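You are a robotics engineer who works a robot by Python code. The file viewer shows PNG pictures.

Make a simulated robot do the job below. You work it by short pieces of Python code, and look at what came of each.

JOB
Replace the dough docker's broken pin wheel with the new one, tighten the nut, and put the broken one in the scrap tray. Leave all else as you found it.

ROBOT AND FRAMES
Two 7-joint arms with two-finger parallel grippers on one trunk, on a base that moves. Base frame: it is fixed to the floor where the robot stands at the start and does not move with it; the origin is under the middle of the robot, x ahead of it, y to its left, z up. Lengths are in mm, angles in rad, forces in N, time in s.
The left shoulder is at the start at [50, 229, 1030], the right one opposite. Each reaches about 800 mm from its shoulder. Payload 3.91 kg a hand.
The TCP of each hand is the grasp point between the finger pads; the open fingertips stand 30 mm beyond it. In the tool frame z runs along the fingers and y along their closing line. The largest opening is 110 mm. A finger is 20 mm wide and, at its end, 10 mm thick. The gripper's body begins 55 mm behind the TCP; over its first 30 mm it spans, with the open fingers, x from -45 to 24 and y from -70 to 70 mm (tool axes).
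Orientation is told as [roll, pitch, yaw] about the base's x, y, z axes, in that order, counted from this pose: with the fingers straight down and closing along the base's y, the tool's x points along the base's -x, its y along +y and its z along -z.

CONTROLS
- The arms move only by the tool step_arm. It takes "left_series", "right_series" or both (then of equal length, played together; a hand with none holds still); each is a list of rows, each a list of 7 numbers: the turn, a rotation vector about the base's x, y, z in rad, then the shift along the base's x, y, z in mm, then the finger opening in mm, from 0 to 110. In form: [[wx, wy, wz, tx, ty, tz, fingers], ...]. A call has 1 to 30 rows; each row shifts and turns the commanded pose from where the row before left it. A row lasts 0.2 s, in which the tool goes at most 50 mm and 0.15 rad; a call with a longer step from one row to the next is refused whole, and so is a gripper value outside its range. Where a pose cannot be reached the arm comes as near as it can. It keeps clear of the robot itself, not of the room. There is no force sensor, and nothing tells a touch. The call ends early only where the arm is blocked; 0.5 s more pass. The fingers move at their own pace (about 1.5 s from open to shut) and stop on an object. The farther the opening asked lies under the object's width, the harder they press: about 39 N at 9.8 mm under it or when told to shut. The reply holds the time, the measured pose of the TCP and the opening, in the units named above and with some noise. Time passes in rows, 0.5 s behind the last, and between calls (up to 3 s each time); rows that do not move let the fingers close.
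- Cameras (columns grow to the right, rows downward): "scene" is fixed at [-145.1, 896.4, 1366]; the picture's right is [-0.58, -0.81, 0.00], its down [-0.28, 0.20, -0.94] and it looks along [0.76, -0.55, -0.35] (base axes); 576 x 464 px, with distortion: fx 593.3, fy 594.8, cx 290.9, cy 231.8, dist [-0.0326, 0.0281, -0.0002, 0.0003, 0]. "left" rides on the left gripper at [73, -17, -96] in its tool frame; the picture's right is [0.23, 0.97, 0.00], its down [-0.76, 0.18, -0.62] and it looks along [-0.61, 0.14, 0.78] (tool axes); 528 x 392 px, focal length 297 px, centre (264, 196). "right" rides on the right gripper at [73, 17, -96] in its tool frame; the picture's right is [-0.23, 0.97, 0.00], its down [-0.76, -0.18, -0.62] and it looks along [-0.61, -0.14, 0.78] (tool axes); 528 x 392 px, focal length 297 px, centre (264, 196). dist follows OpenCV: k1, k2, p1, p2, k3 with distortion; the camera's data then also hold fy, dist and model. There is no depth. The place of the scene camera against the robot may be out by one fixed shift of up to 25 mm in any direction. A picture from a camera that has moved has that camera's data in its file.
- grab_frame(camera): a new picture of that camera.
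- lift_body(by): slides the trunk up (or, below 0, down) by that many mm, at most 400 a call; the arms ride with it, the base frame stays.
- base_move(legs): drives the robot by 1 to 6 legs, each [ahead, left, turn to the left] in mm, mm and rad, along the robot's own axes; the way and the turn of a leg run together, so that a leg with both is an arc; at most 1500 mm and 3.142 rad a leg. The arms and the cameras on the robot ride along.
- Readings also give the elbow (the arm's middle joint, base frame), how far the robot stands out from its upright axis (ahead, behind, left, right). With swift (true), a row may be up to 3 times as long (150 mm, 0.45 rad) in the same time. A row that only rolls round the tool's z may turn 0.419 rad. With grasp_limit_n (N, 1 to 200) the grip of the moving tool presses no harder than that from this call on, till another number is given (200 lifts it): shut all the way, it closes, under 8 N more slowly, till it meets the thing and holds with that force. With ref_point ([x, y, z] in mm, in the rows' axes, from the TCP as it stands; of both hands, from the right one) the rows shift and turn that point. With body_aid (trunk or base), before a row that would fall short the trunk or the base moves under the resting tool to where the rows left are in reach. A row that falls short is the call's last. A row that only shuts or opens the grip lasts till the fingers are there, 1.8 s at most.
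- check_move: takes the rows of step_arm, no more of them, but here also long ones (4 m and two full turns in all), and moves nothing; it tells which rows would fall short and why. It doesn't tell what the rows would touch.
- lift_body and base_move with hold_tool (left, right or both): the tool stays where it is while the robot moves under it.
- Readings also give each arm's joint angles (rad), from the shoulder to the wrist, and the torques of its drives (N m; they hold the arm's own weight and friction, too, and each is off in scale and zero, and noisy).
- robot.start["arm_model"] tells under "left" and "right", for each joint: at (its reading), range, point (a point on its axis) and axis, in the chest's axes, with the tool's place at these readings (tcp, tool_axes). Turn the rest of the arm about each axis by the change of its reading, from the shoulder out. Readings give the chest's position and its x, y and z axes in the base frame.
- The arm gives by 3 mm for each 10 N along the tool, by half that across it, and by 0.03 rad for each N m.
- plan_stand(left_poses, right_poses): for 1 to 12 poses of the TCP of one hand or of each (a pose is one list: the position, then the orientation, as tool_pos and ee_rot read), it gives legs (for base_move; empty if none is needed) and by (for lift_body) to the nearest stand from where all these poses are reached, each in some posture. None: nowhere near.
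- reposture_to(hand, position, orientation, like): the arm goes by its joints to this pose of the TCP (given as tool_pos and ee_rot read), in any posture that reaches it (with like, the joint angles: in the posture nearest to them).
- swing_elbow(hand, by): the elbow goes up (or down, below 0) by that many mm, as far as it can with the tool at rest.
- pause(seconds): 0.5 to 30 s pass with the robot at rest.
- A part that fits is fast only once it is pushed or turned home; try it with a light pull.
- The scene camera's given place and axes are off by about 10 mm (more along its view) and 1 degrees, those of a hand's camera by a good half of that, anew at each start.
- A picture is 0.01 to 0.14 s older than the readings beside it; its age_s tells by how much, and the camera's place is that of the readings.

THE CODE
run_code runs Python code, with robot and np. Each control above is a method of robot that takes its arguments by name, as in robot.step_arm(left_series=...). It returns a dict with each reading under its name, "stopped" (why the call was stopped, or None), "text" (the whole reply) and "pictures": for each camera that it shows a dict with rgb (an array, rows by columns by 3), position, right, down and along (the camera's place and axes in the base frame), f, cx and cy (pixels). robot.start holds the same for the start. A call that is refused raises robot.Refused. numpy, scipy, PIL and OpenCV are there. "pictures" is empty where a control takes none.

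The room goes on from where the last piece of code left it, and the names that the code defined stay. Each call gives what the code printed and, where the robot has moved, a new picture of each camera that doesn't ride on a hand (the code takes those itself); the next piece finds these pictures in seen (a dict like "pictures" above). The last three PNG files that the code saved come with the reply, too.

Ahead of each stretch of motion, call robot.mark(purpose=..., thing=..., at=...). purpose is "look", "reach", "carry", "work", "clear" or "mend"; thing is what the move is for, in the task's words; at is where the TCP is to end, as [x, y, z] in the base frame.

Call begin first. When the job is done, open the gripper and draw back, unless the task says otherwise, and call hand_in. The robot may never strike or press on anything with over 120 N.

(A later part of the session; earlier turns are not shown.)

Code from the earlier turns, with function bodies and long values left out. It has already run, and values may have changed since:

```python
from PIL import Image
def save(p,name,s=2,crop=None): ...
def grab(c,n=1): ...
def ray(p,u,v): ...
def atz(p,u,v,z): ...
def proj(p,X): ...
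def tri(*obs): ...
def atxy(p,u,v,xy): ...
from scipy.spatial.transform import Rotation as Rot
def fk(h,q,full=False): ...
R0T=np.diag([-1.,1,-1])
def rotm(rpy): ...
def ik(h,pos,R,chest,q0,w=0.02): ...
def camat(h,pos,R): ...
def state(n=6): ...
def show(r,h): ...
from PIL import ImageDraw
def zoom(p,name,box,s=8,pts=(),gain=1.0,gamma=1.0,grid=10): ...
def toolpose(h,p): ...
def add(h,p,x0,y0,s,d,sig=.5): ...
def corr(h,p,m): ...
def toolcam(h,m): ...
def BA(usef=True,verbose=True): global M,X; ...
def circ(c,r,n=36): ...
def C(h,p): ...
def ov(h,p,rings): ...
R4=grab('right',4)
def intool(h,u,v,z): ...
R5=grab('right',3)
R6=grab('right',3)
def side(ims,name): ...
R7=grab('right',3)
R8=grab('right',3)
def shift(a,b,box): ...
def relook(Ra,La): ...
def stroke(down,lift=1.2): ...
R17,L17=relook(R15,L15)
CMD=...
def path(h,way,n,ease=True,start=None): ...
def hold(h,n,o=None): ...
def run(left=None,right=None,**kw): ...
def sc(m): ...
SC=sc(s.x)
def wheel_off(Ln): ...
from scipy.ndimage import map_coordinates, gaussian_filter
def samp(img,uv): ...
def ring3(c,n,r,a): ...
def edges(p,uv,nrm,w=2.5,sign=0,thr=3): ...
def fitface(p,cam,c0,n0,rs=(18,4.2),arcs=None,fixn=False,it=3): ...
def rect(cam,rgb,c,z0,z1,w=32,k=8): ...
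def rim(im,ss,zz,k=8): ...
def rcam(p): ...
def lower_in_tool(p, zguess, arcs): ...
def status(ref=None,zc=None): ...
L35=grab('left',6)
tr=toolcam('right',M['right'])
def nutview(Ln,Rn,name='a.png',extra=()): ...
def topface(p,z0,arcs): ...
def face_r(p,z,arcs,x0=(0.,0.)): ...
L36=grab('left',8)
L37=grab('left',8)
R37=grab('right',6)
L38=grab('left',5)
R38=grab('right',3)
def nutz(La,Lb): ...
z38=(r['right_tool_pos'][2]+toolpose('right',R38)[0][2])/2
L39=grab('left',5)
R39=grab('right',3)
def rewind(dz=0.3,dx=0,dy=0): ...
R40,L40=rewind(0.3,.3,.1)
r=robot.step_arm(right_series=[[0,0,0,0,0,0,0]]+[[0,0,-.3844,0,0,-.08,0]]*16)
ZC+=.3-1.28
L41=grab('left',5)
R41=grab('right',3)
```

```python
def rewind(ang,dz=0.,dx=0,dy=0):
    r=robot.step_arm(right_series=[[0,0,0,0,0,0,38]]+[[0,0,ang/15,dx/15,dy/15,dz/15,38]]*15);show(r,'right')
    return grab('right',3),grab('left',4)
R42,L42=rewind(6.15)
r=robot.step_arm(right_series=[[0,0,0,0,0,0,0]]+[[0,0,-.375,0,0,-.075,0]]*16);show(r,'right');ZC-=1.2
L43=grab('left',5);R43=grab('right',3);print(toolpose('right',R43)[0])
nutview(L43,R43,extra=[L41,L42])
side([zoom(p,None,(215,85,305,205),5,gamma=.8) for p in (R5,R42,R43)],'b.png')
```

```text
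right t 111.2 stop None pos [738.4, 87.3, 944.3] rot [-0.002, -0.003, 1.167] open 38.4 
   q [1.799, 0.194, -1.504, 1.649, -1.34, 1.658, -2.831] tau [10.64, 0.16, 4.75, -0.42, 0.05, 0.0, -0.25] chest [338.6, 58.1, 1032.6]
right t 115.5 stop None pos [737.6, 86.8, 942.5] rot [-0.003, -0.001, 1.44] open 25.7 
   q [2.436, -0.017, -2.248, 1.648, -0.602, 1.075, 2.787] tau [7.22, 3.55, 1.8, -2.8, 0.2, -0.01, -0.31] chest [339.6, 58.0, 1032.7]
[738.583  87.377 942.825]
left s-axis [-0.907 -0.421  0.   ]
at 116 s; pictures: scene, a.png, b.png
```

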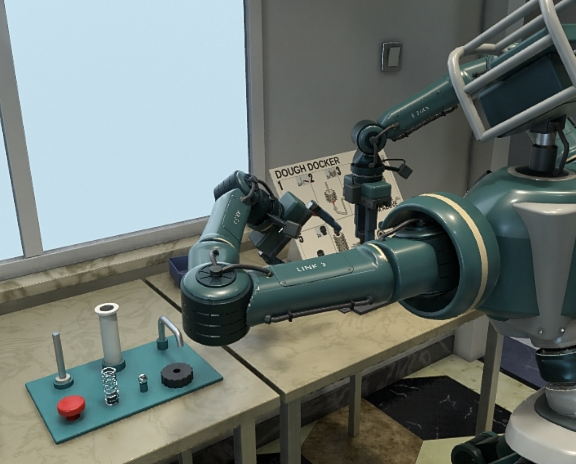

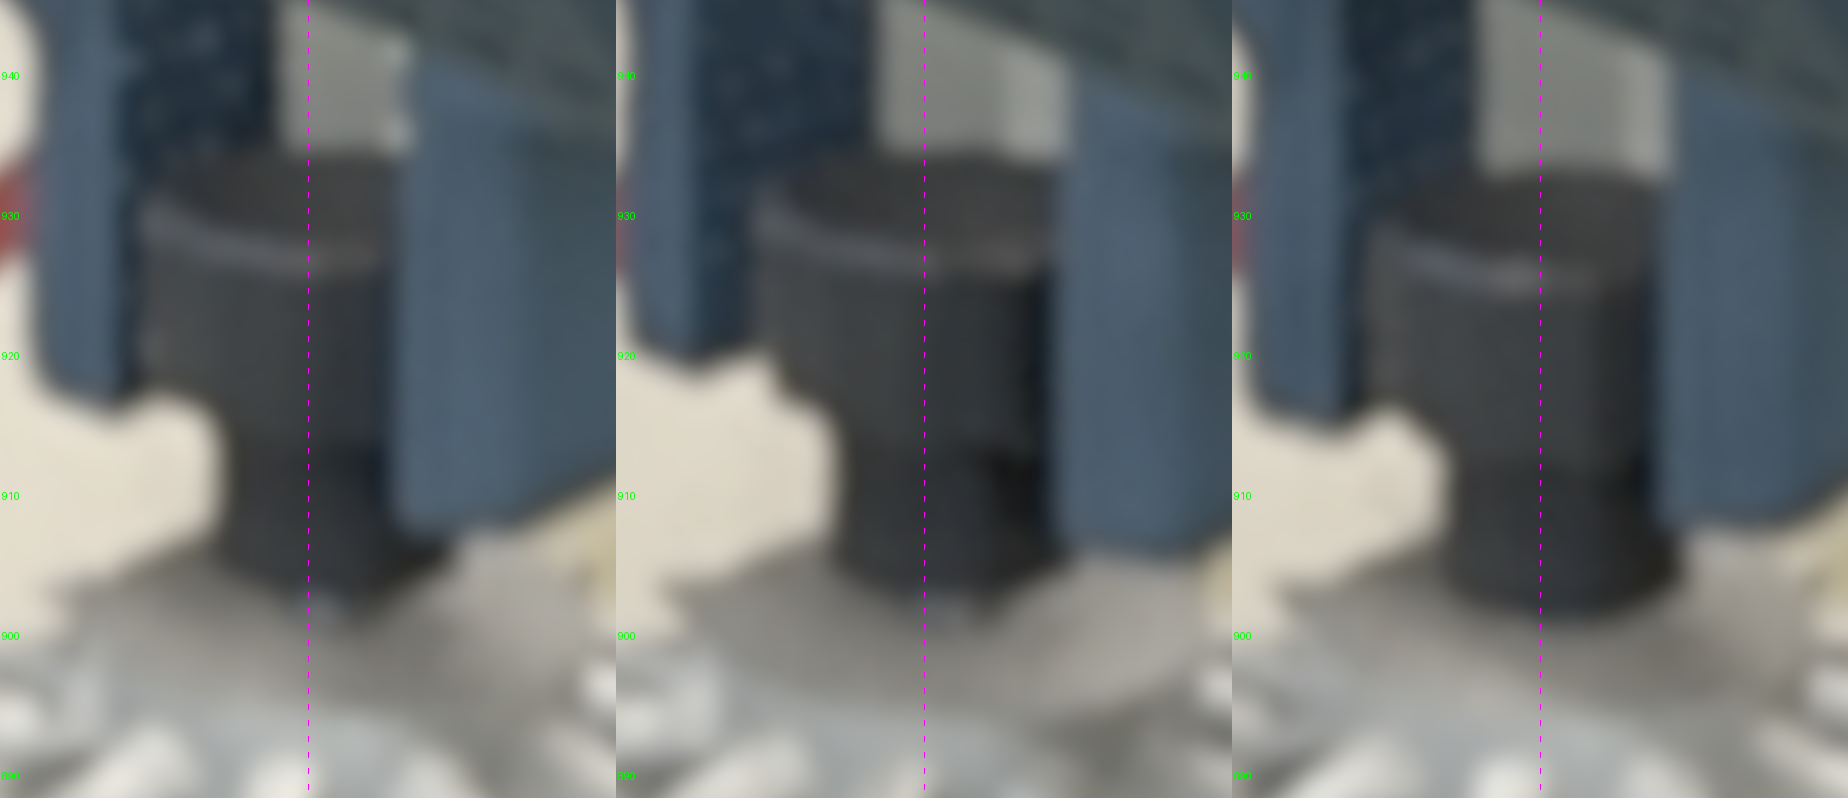

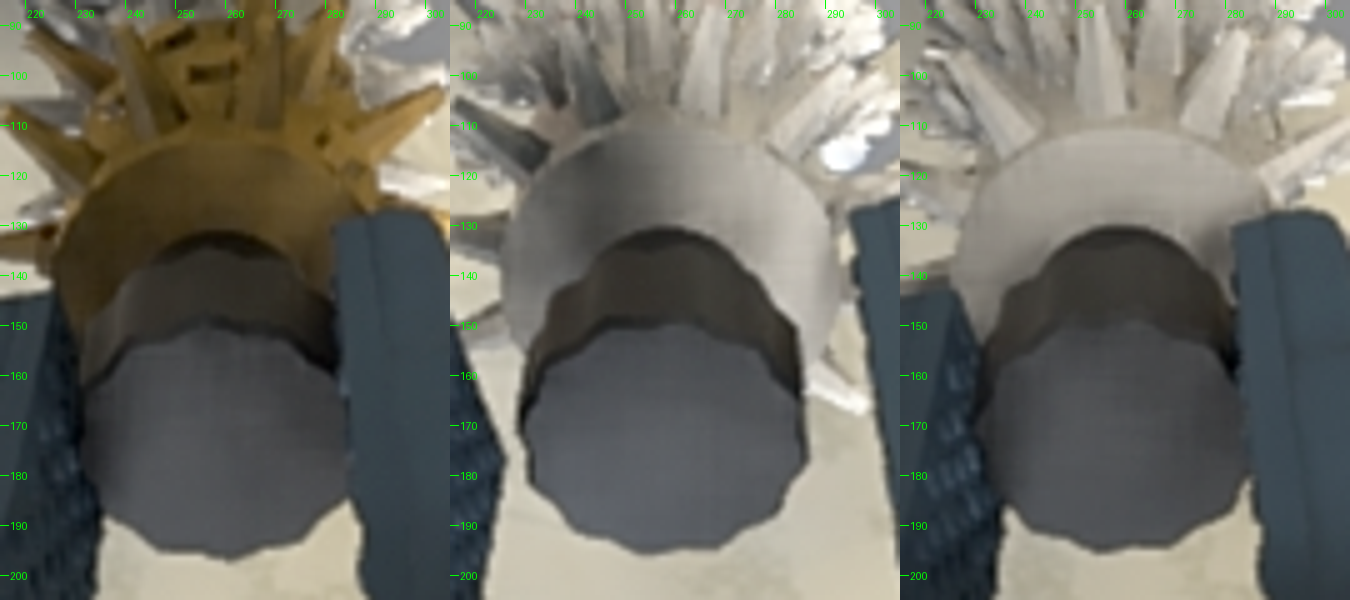

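```python
R44,L44=rewind(6.0)
def flute(p,c=(258,171.5)):
    # phase of the 12 flutes along the knob's far rim, in degrees
    c3=intool('right',*c,12.7);a=np.radians(np.arange(-50,51,1.))
    best=[]
    rs=np.arange(11,15.5,.05)
    P3=np.stack([c3[0]-rs[None]*np.cos(a+0.23)[:,None],c3[1]+rs[None]*np.sin(a+0.23)[:,None]*-1,np.full((len(a),len(rs)),12.7)],2)
    uv=proj(tr,P3.reshape(-1,3)).reshape(len(a),len(rs),2);g=np.gradient(samp(gaussian_filter(p['rgb'].mean(2),.5),uv),axis=1)
    rr=rs[g.argmax(1)];m=np.abs(a)<np.radians(42)
    A=np.c_[np.ones_like(a),np.cos(a),np.sin(a),np.cos(12*a),np.sin(12*a)][m];k=np.linalg.lstsq(A,rr[m],rcond=None)[0]
    return round(np.degrees(np.arctan2(k[4],k[3]))/12,1),round(np.hypot(k[3],k[4]),2)
print([flute(p) for p in (R5,R6,R7,R8,R38,R39,R40,R41,R42,R43,R44)])
TURN=0
def turn(ang,first=False):
    global TURN,ZC
    n=int(np.ceil(ang/.3));rows=([[0,0,0,0,0,0,0]] if first else [])+[[0,0,-ang/n,0,0,-.2*ang/n,0]]*n
    r=robot.step_arm(right_series=rows);TURN+=ang;ZC-=.2*ang
    Rn=grab('right',2);print('turn',round(TURN,2),'yaw',r['right_ee_rot'],'tau7',r['right_joint torques'][6],'q7',r['right_joint angles'][6],'open',r['right_opening'],'z',r['right_tool_pos'][2],'flute',flute(Rn),r['stopped'])
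    return r,Rn
f0=flute(R44)[0]
for ang in (3.0,1.5,1.5):
    r,R45=turn(ang,TURN==0)
    df=(flute(R45)[0]-f0+15)%30-15
    if abs(r['right_joint torques'][6]+.3)>.15 or abs(df)>4: break
L45=grab('left',5)
nutview(L45,R45,extra=[L43,L44])
side([zoom(p,None,(215,85,305,205),5,gamma=.8) for p in (R5,R44,R45)],'b.png')
```

```text
right t 119.4 stop None pos [739.6, 87.1, 942.2] rot [-0.001, -0.004, 1.169] open 38.0 
   q [1.798, 0.192, -1.515, 1.649, -1.342, 1.648, -2.833] tau [9.89, 0.9, 5.43, -0.32, 0.15, -0.08, -0.35] chest [339.6, 59.2, 1031.4]
[(np.float64(-4.6), np.float64(0.3)), (np.float64(-4.7), np.float64(0.32)), (np.float64(-4.9), np.float64(0.3)), (np.float64(-5.1), np.float64(0.32)), (np.float64(-6.1), np.float64(0.35)), (np.float64(-6.6), np.float64(0.37)), (np.float64(-12.3), np.float64(0.4)), (np.float64(-13.1), np.float64(0.35)), (np.float64(10.2), np.float64(0.34)), (np.float64(9.1), np.float64(0.34)), (np.float64(-4.7), np.float64(0.33))]
turn 3.0 yaw [0.011, 0.006, -1.838] tau7 -0.28 q7 0.105 open 25.7 z 940.1 flute (np.float64(-6.1), np.float64(0.36)) None
turn 4.5 yaw [-0.004, 0.006, 2.939] tau7 -0.25 q7 1.499 open 25.6 z 940.7 flute (np.float64(-6.2), np.float64(0.34)) None
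turn 6.0 yaw [-0.003, -0.001, 1.443] tau7 -0.27 q7 2.796 open 25.6 z 940.2 flute (np.float64(-6.3), np.float64(0.34)) None
left s-axis [-0.907 -0.421  0.   ]
at 125 s; pictures: scene, a.png, b.png
```

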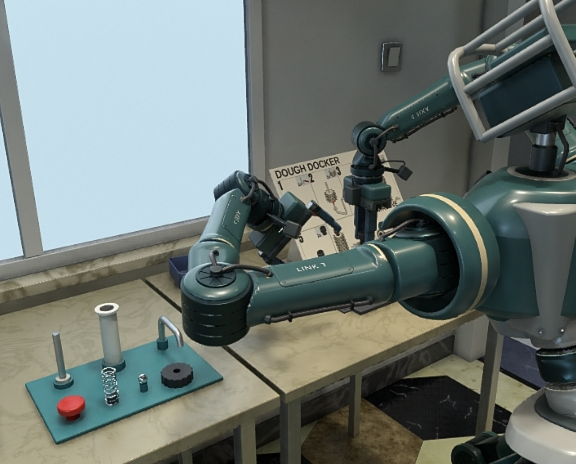

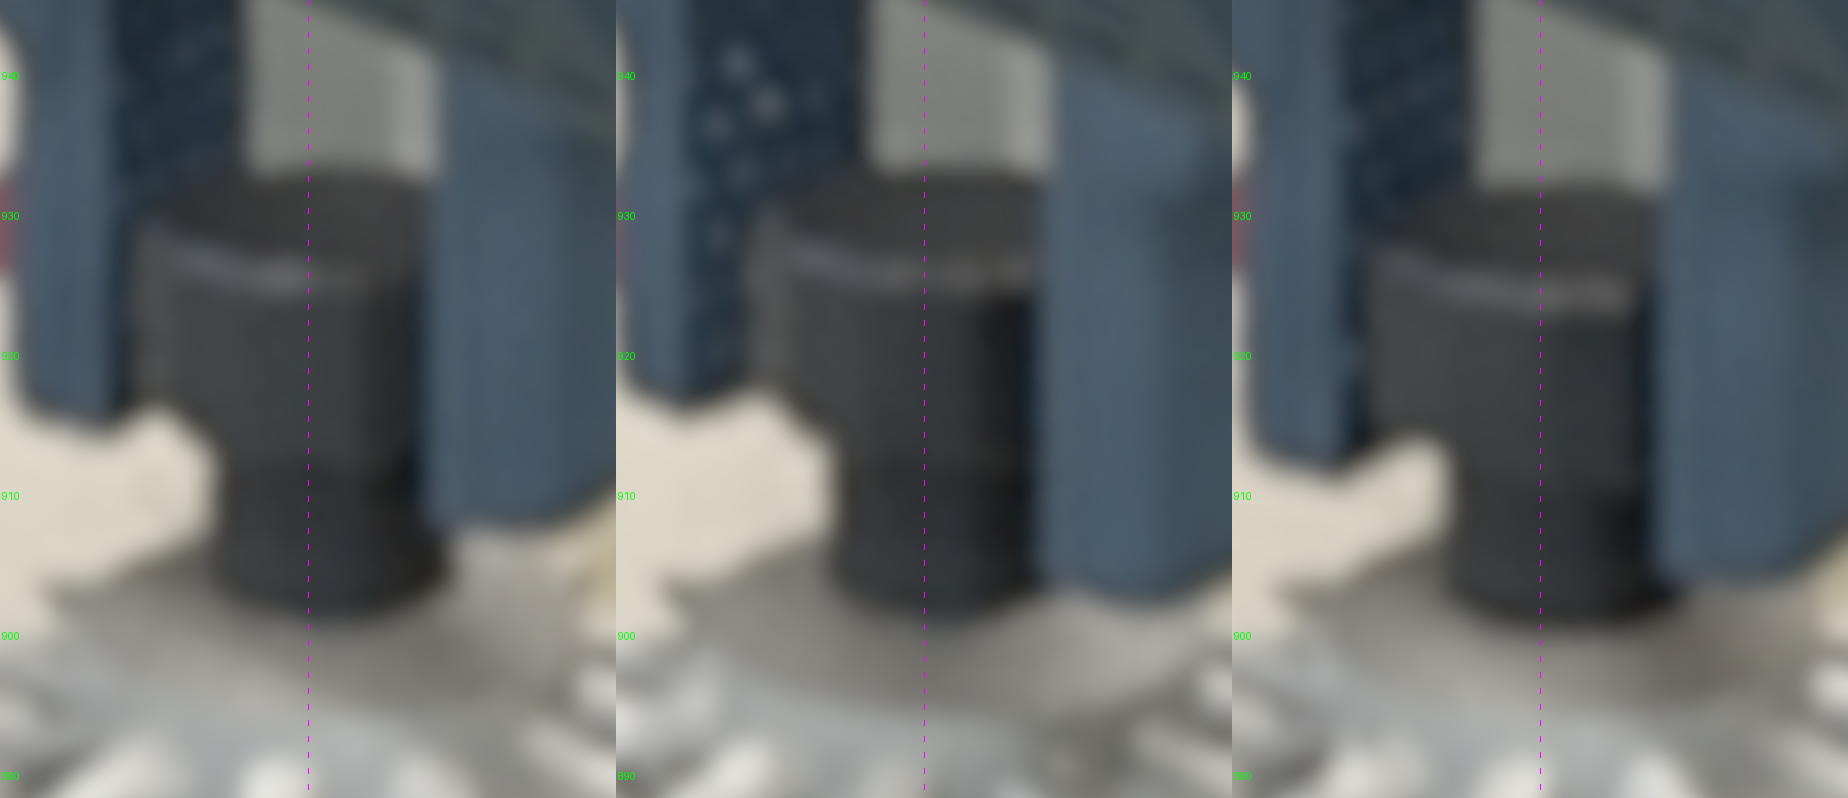

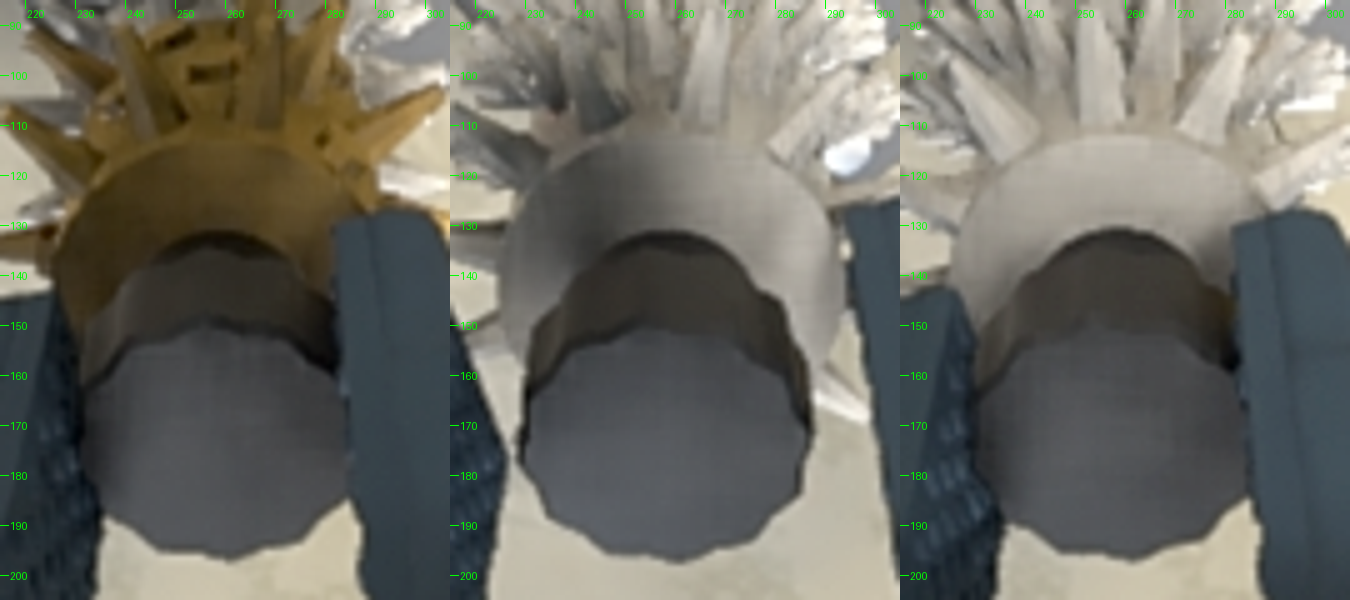

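```python
R46,L46=rewind(6.0,dz=.4);ZC+=.4
f0=flute(R46)[0];TURN=0;print(f0)
for ang in (1.2,.9,.9,.9,.9,.9):
    r,R47=turn(ang,TURN==0)
    df=(flute(R47)[0]-f0+15)%30-15
    if abs(r['right_joint torques'][6]+.3)>.14 or abs(df)>4: break
L47=grab('left',5);show(r,'right')
nutview(L47,R47,extra=[L45,L46])
side([zoom(p,None,(215,85,305,205),5,gamma=.8) for p in (R5,R46,R47)],'b.png')
```

```text
right t 129.3 stop None pos [737.5, 87.5, 939.7] rot [0.002, -0.001, 1.167] open 37.5 
   q [1.784, 0.192, -1.504, 1.649, -1.353, 1.658, -2.827] tau [10.21, 0.09, 5.06, -0.56, 0.03, -0.13, -0.24] chest [339.7, 59.2, 1030.9]
4.8
turn 1.2 yaw [0.003, 0.0, -0.025] tau7 -0.02 q7 -1.656 open 25.4 z 938.1 flute (np.float64(11.9), np.float64(0.79)) None
right t 131.1 stop None pos [739.8, 88.4, 938.1] rot [0.003, 0.0, -0.025] open 25.4 
   q [1.864, 0.194, -1.597, 1.649, -1.285, 1.574, -1.656] tau [10.45, 2.28, 4.09, -1.4, -0.03, 0.76, -0.02] chest [339.6, 59.6, 1031.4]
left s-axis [-0.907 -0.42   0.   ]
at 131 s; pictures: scene, a.png, b.png
```

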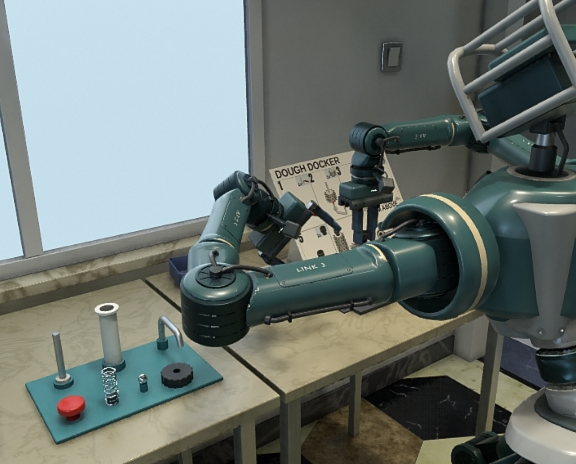

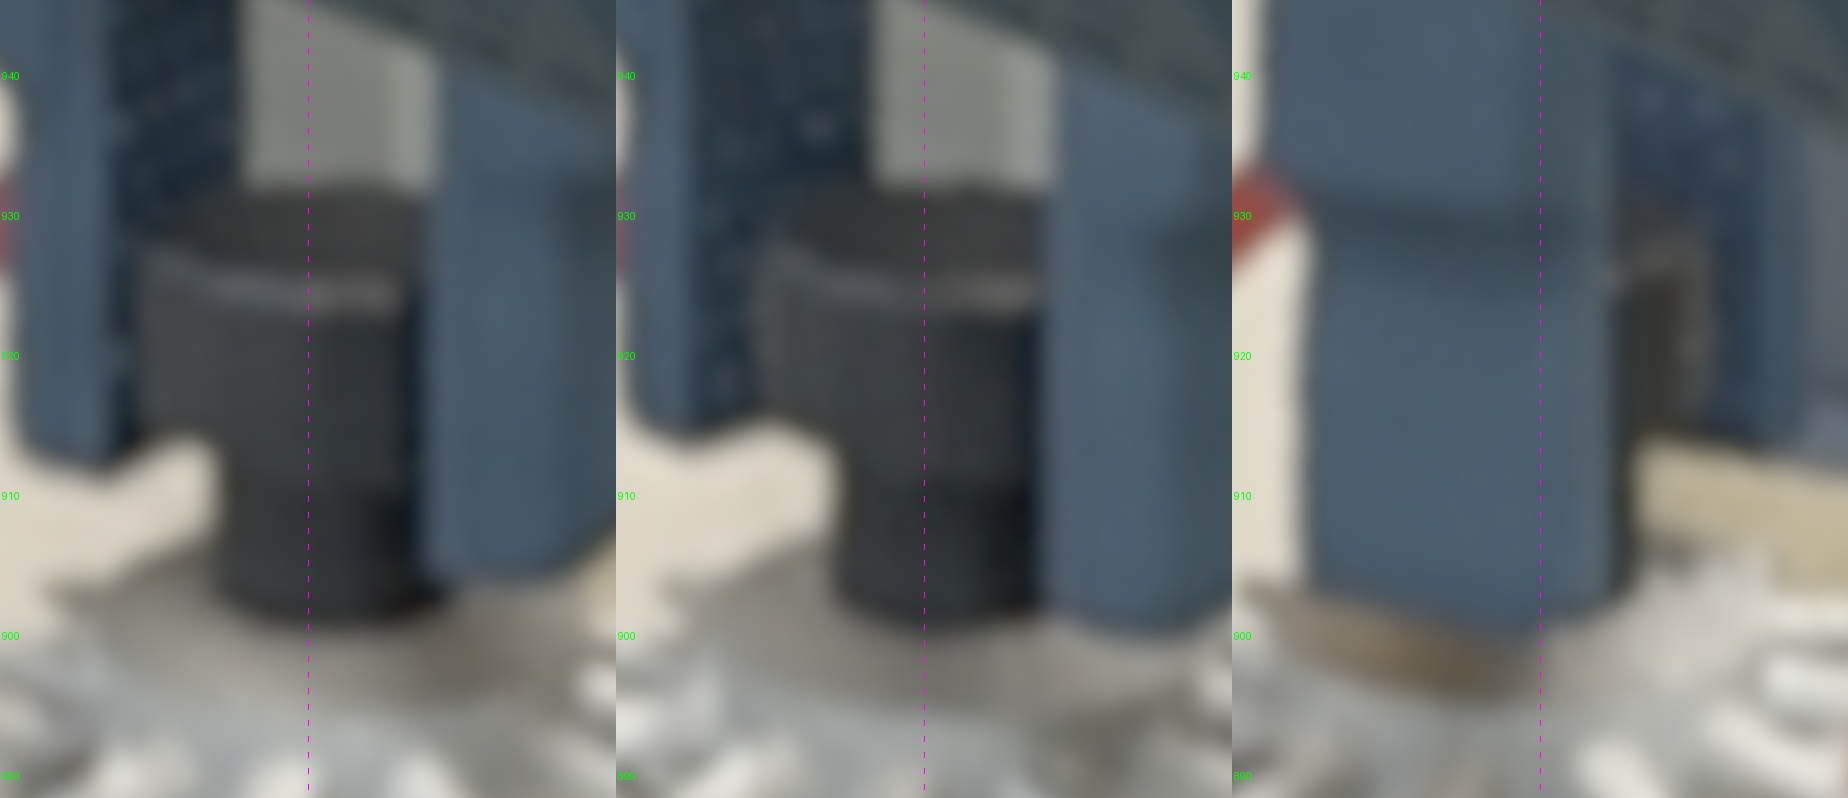

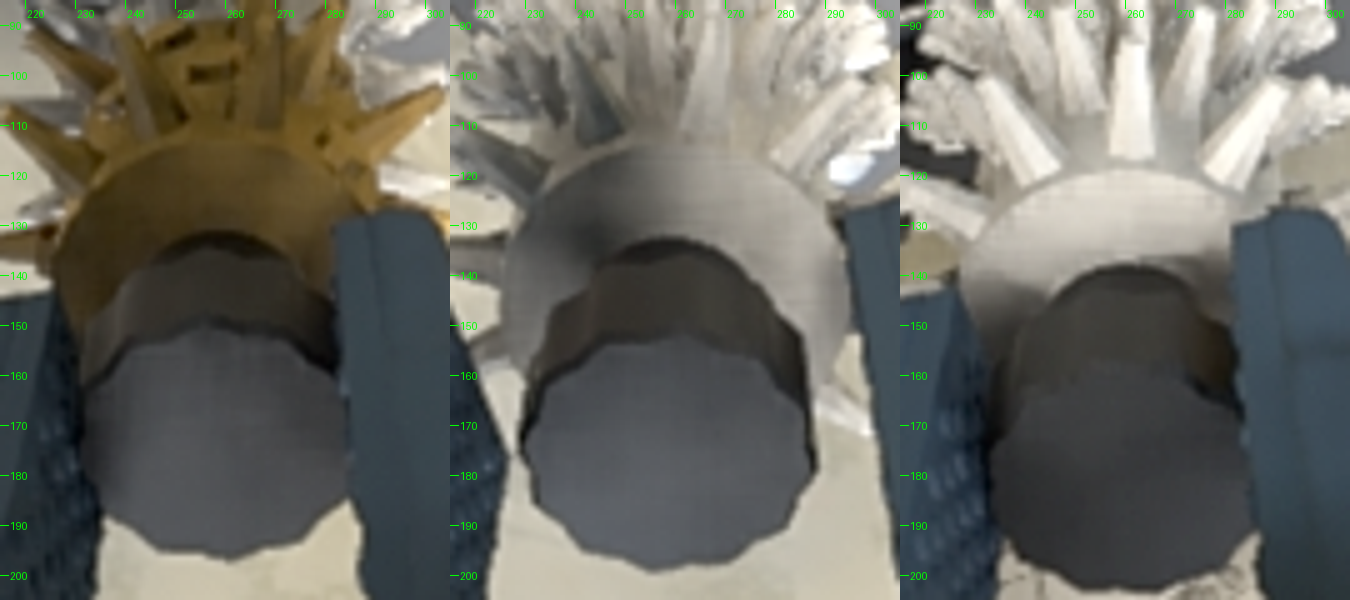

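```python
def knob(p,c):
    c3=intool('right',*c,11.5)
    for it in range(3):
        a=np.radians(np.arange(-38,39,1.));rs=np.arange(11,15.5,.05)
        P3=np.stack([c3[0]-rs[None]*np.cos(a+0.23)[:,None],c3[1]-rs[None]*np.sin(a+0.23)[:,None],np.full((len(a),len(rs)),11.5)],2)
        uv=proj(tr,P3.reshape(-1,3)).reshape(len(a),len(rs),2);g=np.gradient(samp(gaussian_filter(p['rgb'].mean(2),.5),uv),axis=1)
        rr=rs[g.argmax(1)]
        A=np.c_[np.ones_like(a),np.cos(a),np.sin(a),np.cos(12*a),np.sin(12*a)];k=np.linalg.lstsq(A,rr,rcond=None)[0]
        c3[:2]-=(k[0]+k[1]-12.7)*np.array([np.cos(.23),np.sin(.23)])
    T,R=toolpose('right',p);yaw=np.degrees(Rot.from_matrix(R@R0T).as_euler('xyz')[2]);ph=np.degrees(np.arctan2(k[4],k[3]))/12
    return dict(ph=round(float(ph),1),amp=round(float(np.hypot(k[3],k[4])),2),yaw=round(float(yaw),1),sum=round(float((yaw+ph)%30),1),dif=round(float((yaw-ph)%30),1),c=c3.round(1).tolist())
for nm,p,c in [('R4',R4,(258,173)),('R39',R39,(258,171)),('R40',R40,(258,172)),('R43',R43,(258,171)),('R44',R44,(258,174)),('R45',R45,(258,173)),('R46',R46,(258.5,176)),('R47',R47,(259.5,180.5))]: print(nm,knob(p,c))
R47=grab('right',8);side([zoom(R47,None,(210,105,310,215),8,gamma=.6),zoom(R47,None,(100,0,400,200),3)],'a.png')
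```

```text
R4 {'ph': -5.3, 'amp': 0.34, 'yaw': 85.4, 'sum': 20.2, 'dif': 0.7, 'c': [0.0, 0.1, 11.5]}
R39 {'ph': -6.6, 'amp': 0.38, 'yaw': 73.9, 'sum': 7.3, 'dif': 20.5, 'c': [1.0, 0.4, 11.5]}
R40 {'ph': -12.3, 'amp': 0.41, 'yaw': 66.7, 'sum': 24.4, 'dif': 19.0, 'c': [0.6, 0.3, 11.5]}
R43 {'ph': 9.0, 'amp': 0.36, 'yaw': 82.5, 'sum': 1.5, 'dif': 13.4, 'c': [0.8, 0.4, 11.5]}
R44 {'ph': -4.9, 'amp': 0.37, 'yaw': 67.0, 'sum': 2.1, 'dif': 11.8, 'c': [-0.2, 0.1, 11.5]}
R45 {'ph': -6.5, 'amp': 0.37, 'yaw': 82.6, 'sum': 16.2, 'dif': 29.1, 'c': [-0.0, 0.1, 11.5]}
R46 {'ph': 7.1, 'amp': 0.37, 'yaw': 66.8, 'sum': 13.9, 'dif': 29.8, 'c': [-1.3, 0.0, 11.5]}
R47 {'ph': -11.3, 'amp': 0.34, 'yaw': -1.5, 'sum': 17.2, 'dif': 9.7, 'c': [-4.2, -0.3, 11.5]}
at 131 s; pictures: a.png
```

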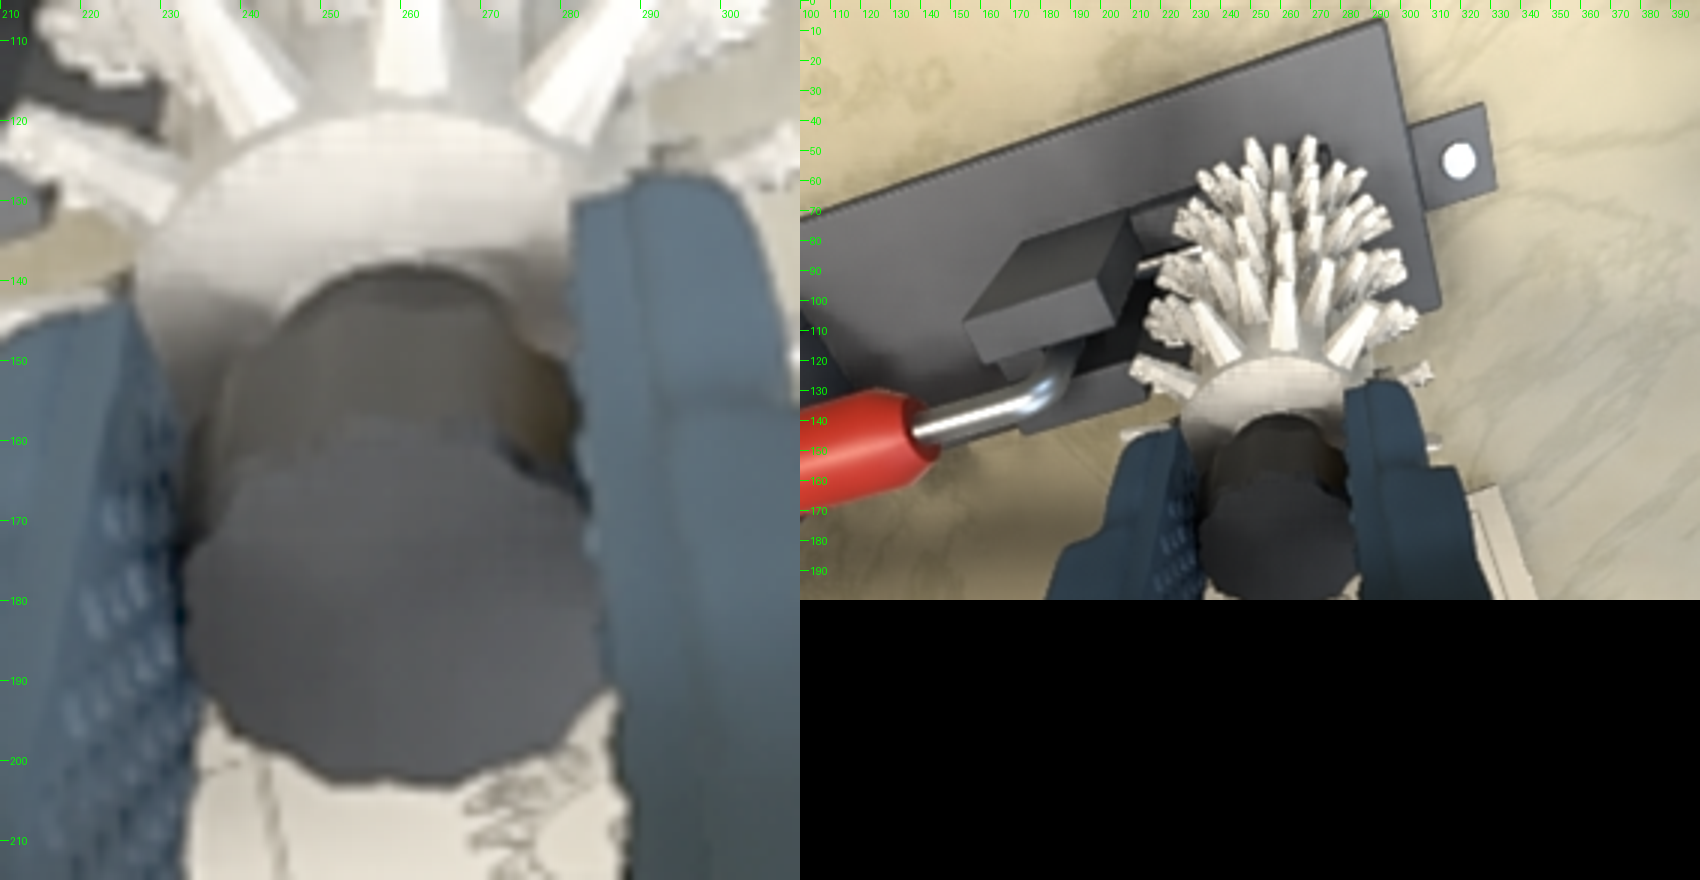

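```python
r=robot.step_arm(right_series=[[0,0,0,0,0,0,33],[0,0,0,0,0,.8,33]],grasp_limit_n=200);show(r,'right')
R48=grab('right',4);k=knob(R48,(259,177));print(k)
off=toolpose('right',R48)[1]@np.array([k['c'][0],k['c'][1]-.2,0]);print(off)
off=np.clip(off,-3,3)
r=robot.step_arm(right_series=[[0,0,0,float(off[0])*.7,float(off[1])*.7,0,33],[0,0,0,0,0,0,0],[0,0,-.1,0,0,0,0],[0,0,-.1,0,0,0,0]]);show(r,'right')
R49=grab('right',4);print(knob(R49,(258.5,174)))
side([zoom(p,None,(210,95,310,215),5,gamma=.7) for p in (R47,R48,R49)],'a.png')
```

```text
right t 131.9 stop None pos [739.8, 87.0, 940.2] rot [0.002, 0.0, -0.041] open 33.6 
   q [1.864, 0.195, -1.597, 1.648, -1.281, 1.58, -1.646] tau [10.46, 0.53, 5.13, -0.63, 0.15, -0.02, -0.3] chest [339.7, 59.2, 1031.4]
{'ph': 9.4, 'amp': 0.38, 'yaw': -2.3, 'sum': 7.2, 'dif': 18.3, 'c': [-2.4, -0.0, 11.5]}
[ 2.39  -0.295 -0.004]
right t 133.3 stop None pos [739.5, 89.1, 940.1] rot [0.001, 0.007, -0.208] open 25.6 
   q [1.873, 0.19, -1.606, 1.639, -1.269, 1.571, -1.485] tau [9.99, 3.24, 3.25, -1.26, -0.07, 0.67, 0.32] chest [339.6, 59.6, 1031.4]
{'ph': 8.9, 'amp': 0.27, 'yaw': -11.8, 'sum': 27.1, 'dif': 9.2, 'c': [-2.9, -0.3, 11.5]}
at 133 s; pictures: scene, a.png
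```

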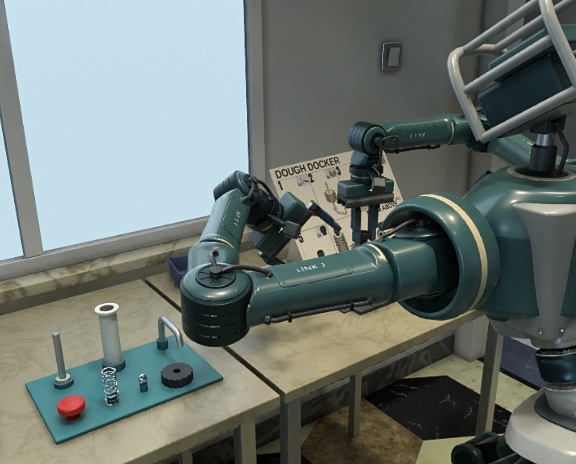

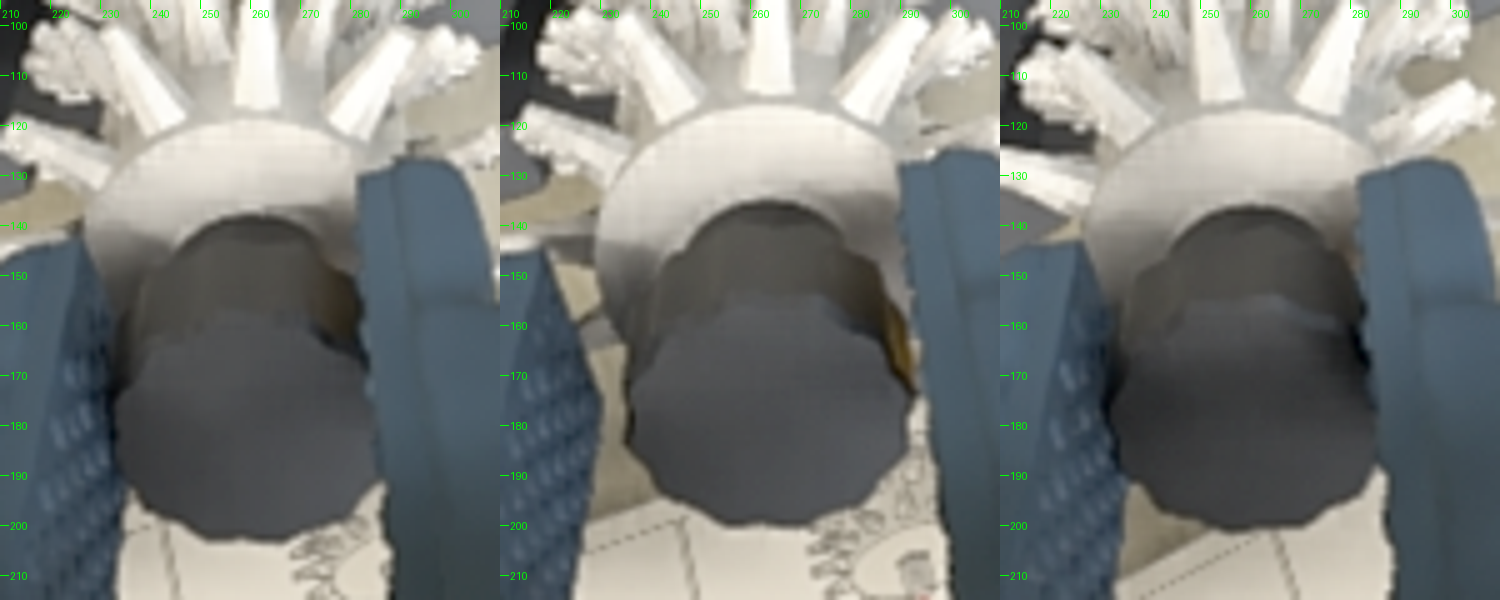

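```python
def knobview(p,c,k=16):
    c3=intool('right',*c,11.5);T,R=toolpose('right',p);yaw=Rot.from_matrix(R@R0T).as_euler('xyz')[2]
    g=(np.arange(-17*k,17*k)+.5)/k
    Xw,Yw=np.meshgrid(g,-g)   # world-aligned top view
    Rz=Rot.from_euler('z',yaw).as_matrix()@R0T
    P3=c3+np.stack([Xw,Yw,0*Xw],2)@Rz
    uv=proj(tr,P3.reshape(-1,3)).reshape(*Xw.shape,2)
    im=np.stack([samp(p['rgb'][...,i].astype(float),uv) for i in range(3)],2)
    I=Image.fromarray((255*(im.clip(0,255)/255)**.6).astype(np.uint8));d=ImageDraw.Draw(I)
    for a in np.radians(np.arange(0,360,30)): d.line([(17*k+14*k*np.cos(a),17*k-14*k*np.sin(a)),(17*k+16*k*np.cos(a),17*k-16*k*np.sin(a))],fill=(255,0,255))
    return I
R49=grab('right',8)
side([knobview(R47,(259.3,181)),knobview(R48,(263.2,178)),knobview(R49,(258.8,179))],'a.png')
print(knob(R48,(263.2,178)),knob(R49,(258.8,179)))
```

```text
{'ph': -13.3, 'amp': 0.41, 'yaw': -2.3, 'sum': 14.4, 'dif': 11.0, 'c': [-2.9, 1.7, 11.5]} {'ph': 9.1, 'amp': 0.28, 'yaw': -11.8, 'sum': 27.3, 'dif': 9.0, 'c': [-2.9, -0.3, 11.5]}
at 133 s; pictures: a.png
```

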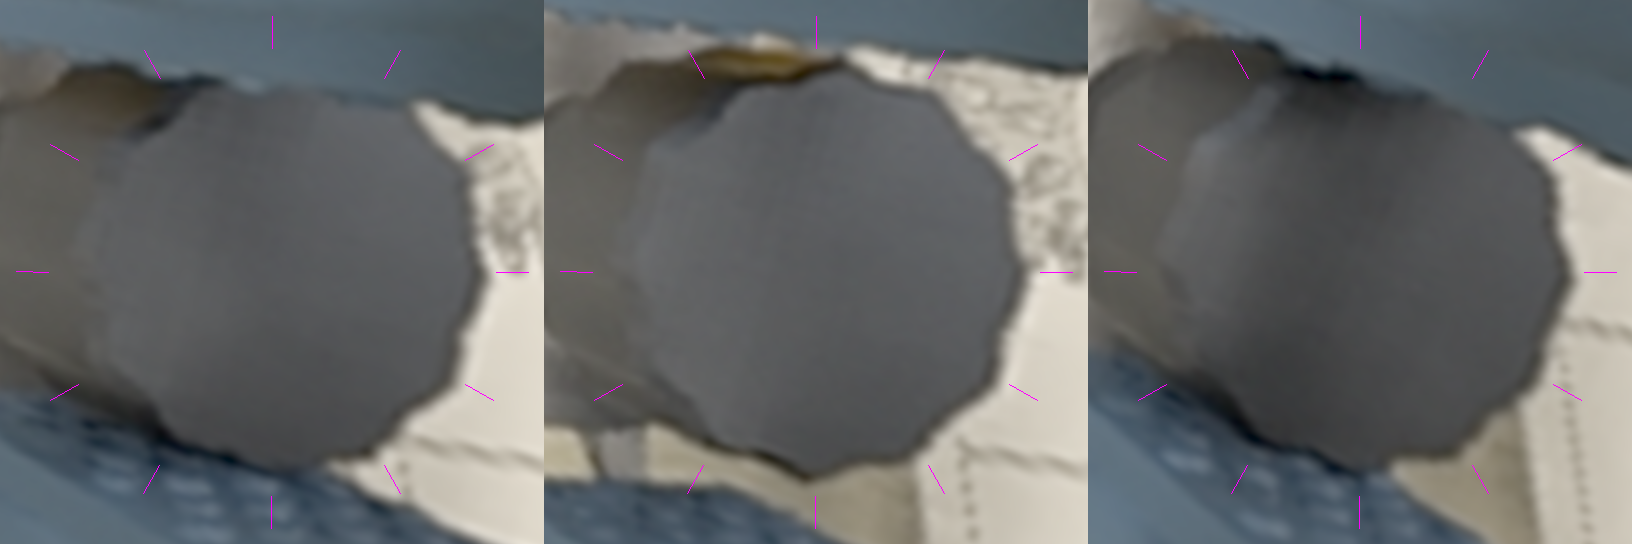

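```python
robot.mark(purpose='clear',thing='nut',at=[680,-90,1020])
r=robot.step_arm(right_series=[[0,0,0,0,0,0,48]]);show(r,'right')
CMD['right']=[np.array(r['right_tool_pos']),rotm(r['right_ee_rot']),48.]
p=CMD['right'][0]
rr=path('right',[(.35,p+[0,0,50],None,55),(1,(660,-70,1020),rotm((.35,-.1,.1)),80)],12)
RT=rotm((0,-.6,0));tz=RT[:,2];G=np.array([815,295.5,796.5])
ll=path('left',[(1,G-60*tz,RT,80)],12)
robot.mark(purpose='reach',thing='broken pin wheel',at=G.tolist())
r=run(left=ll,right=rr)
L50=grab('left',5);R50=grab('right',5)
W0=np.array([822.3,295.3,794.6])
tray=np.array([[1155.6,359,797],[1141,230.6,797],[1031.4,249.5,797],[1048.4,378.8,797]])
zoom(L50,'a.png',(100,40,430,260),4,np.vstack([ov('left',L50,[(W0,18)]),proj(C('left',L50),tray)]))
save(R50,'b.png')
```

```text
right t 133.8 stop None pos [739.8, 85.9, 939.6] rot [0.001, 0.002, -0.233] open 47.8 
   q [1.874, 0.195, -1.611, 1.648, -1.272, 1.569, -1.459] tau [10.72, 1.14, 5.03, -1.22, 0.18, 0.01, -0.23] chest [339.7, 59.2, 1031.4]
left t 137.4 stop None pos [781.7, 297.6, 846.4] rot [0.002, -0.607, -0.004] open 79.4 
   q [1.342, 1.138, -1.436, 2.295, -2.253, 1.34, -1.936] tau [8.86, 0.75, 6.13, 1.28, -0.51, -0.26, -0.08] chest [339.4, 58.6, 1034.5]
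right t 137.4 stop None pos [660.0, -67.0, 1023.1] rot [0.347, -0.104, 0.097] open 80.1 
   q [1.876, 0.944, -1.269, 2.217, -1.073, 1.52, -1.871] tau [6.16, -1.12, 3.7, -1.89, 0.07, -0.35, -0.31] chest [339.4, 58.6, 1034.5]
at 137 s; pictures: scene, a.png, b.png
```

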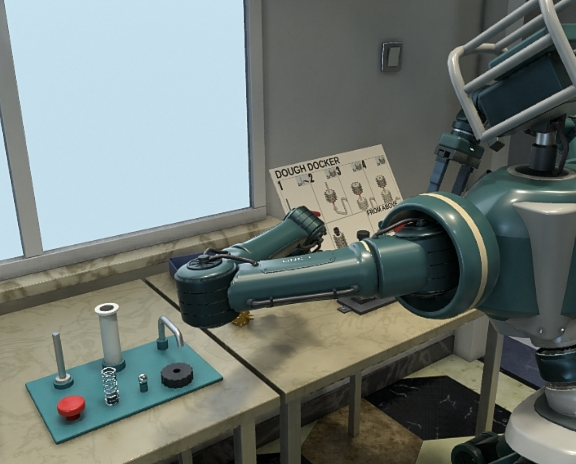

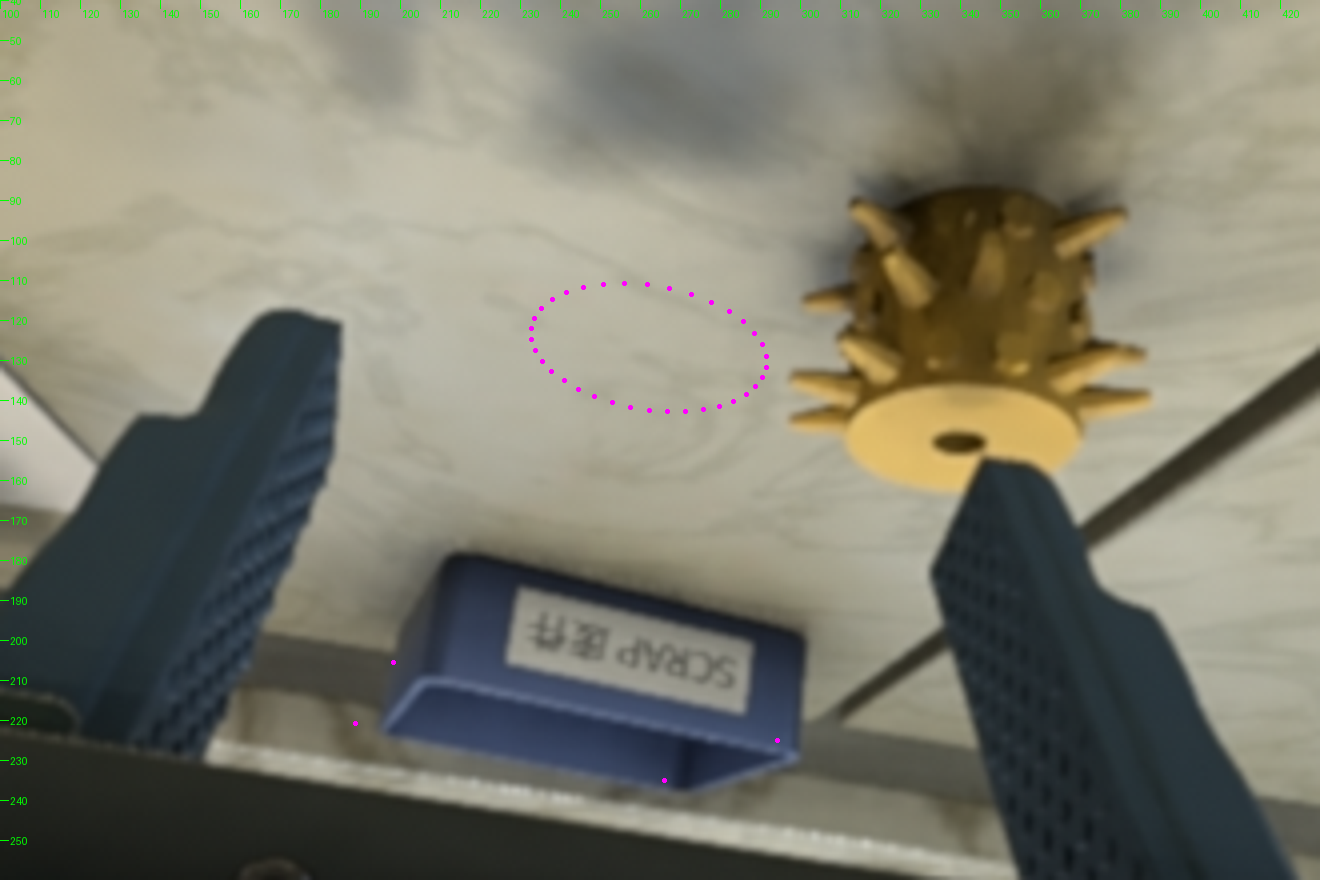

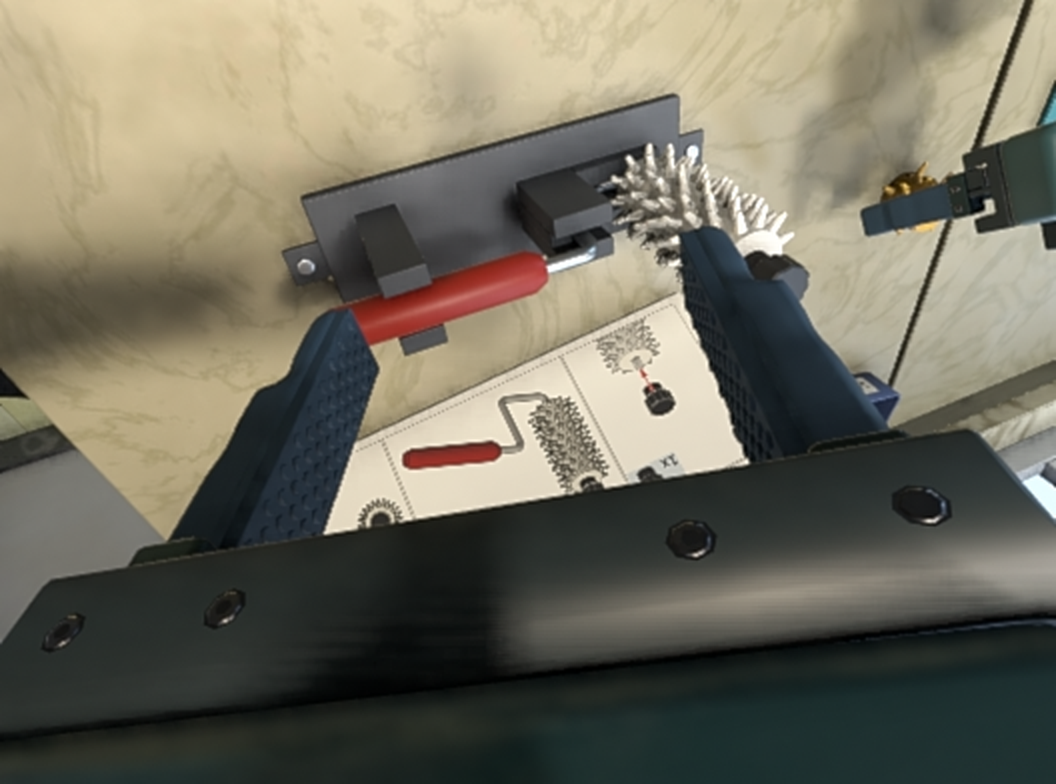

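```python
W1=atz(C('left',L50),339.7,150.3,794.6);print('wheel now',W1, 'scene px old/new',proj(SC,[W0-[0,0,18],W1-[0,0,18]]))
for nm,p in [('L35',L35),('L47',L47)]: print(nm,proj(C('left',p),[W0,W1]))
side([Image.fromarray(p['rgb']).resize((792,588)) for p in (L35,L47)],'a.png')
S1=grab('scene',6);zoom(S1,'b.png',(160,200,420,350),5,proj(SC,[W0,W1]))
cl=C('left',L50)
for n,(u,v) in dict(botR=(212,178),botL=(301,198.5)).items(): print(n,atz(cl,u,v,758.6))
obs=dict(A=((271,237.5),(108,190)),B=((195.5,223),(495,115)),C=((205.5,210),(613,235)),D=((299.5,229),(198,318)))
for n,(a,b) in obs.items(): print(n,tri((cl,*a),(SC,155+b[0]/8-.5,235+b[1]/8-.5)),atz(cl,*a,798.6))
```

```text
wheel now [829.225 348.289 794.6  ] scene px old/new [[261.716 308.579]
 [238.523 314.174]]
L35 [[423.174 242.352]
 [483.923 282.849]]
L47 [[422.6   242.401]
 [483.178 282.867]]
botR [1029.389  259.405  758.6  ]
botL [1045.812  383.604  758.6  ]
A (array([1141.5,  365.1,  802.6]), [0.5, 0.5]) [1160.872  368.727  798.6  ]
B (array([1120.3,  242.1,  804.4]), [1.8, 1.8]) [1142.494  241.124  798.6  ]
C (array([1011.9,  260.3,  806. ]), [0.2, 0.2]) [1042.252  258.539  798.6  ]
D (array([1037.1,  383.6,  803. ]), [0.7, 0.7]) [1059.448  389.443  798.6  ]
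at 137 s; pictures: a.png, b.png
```

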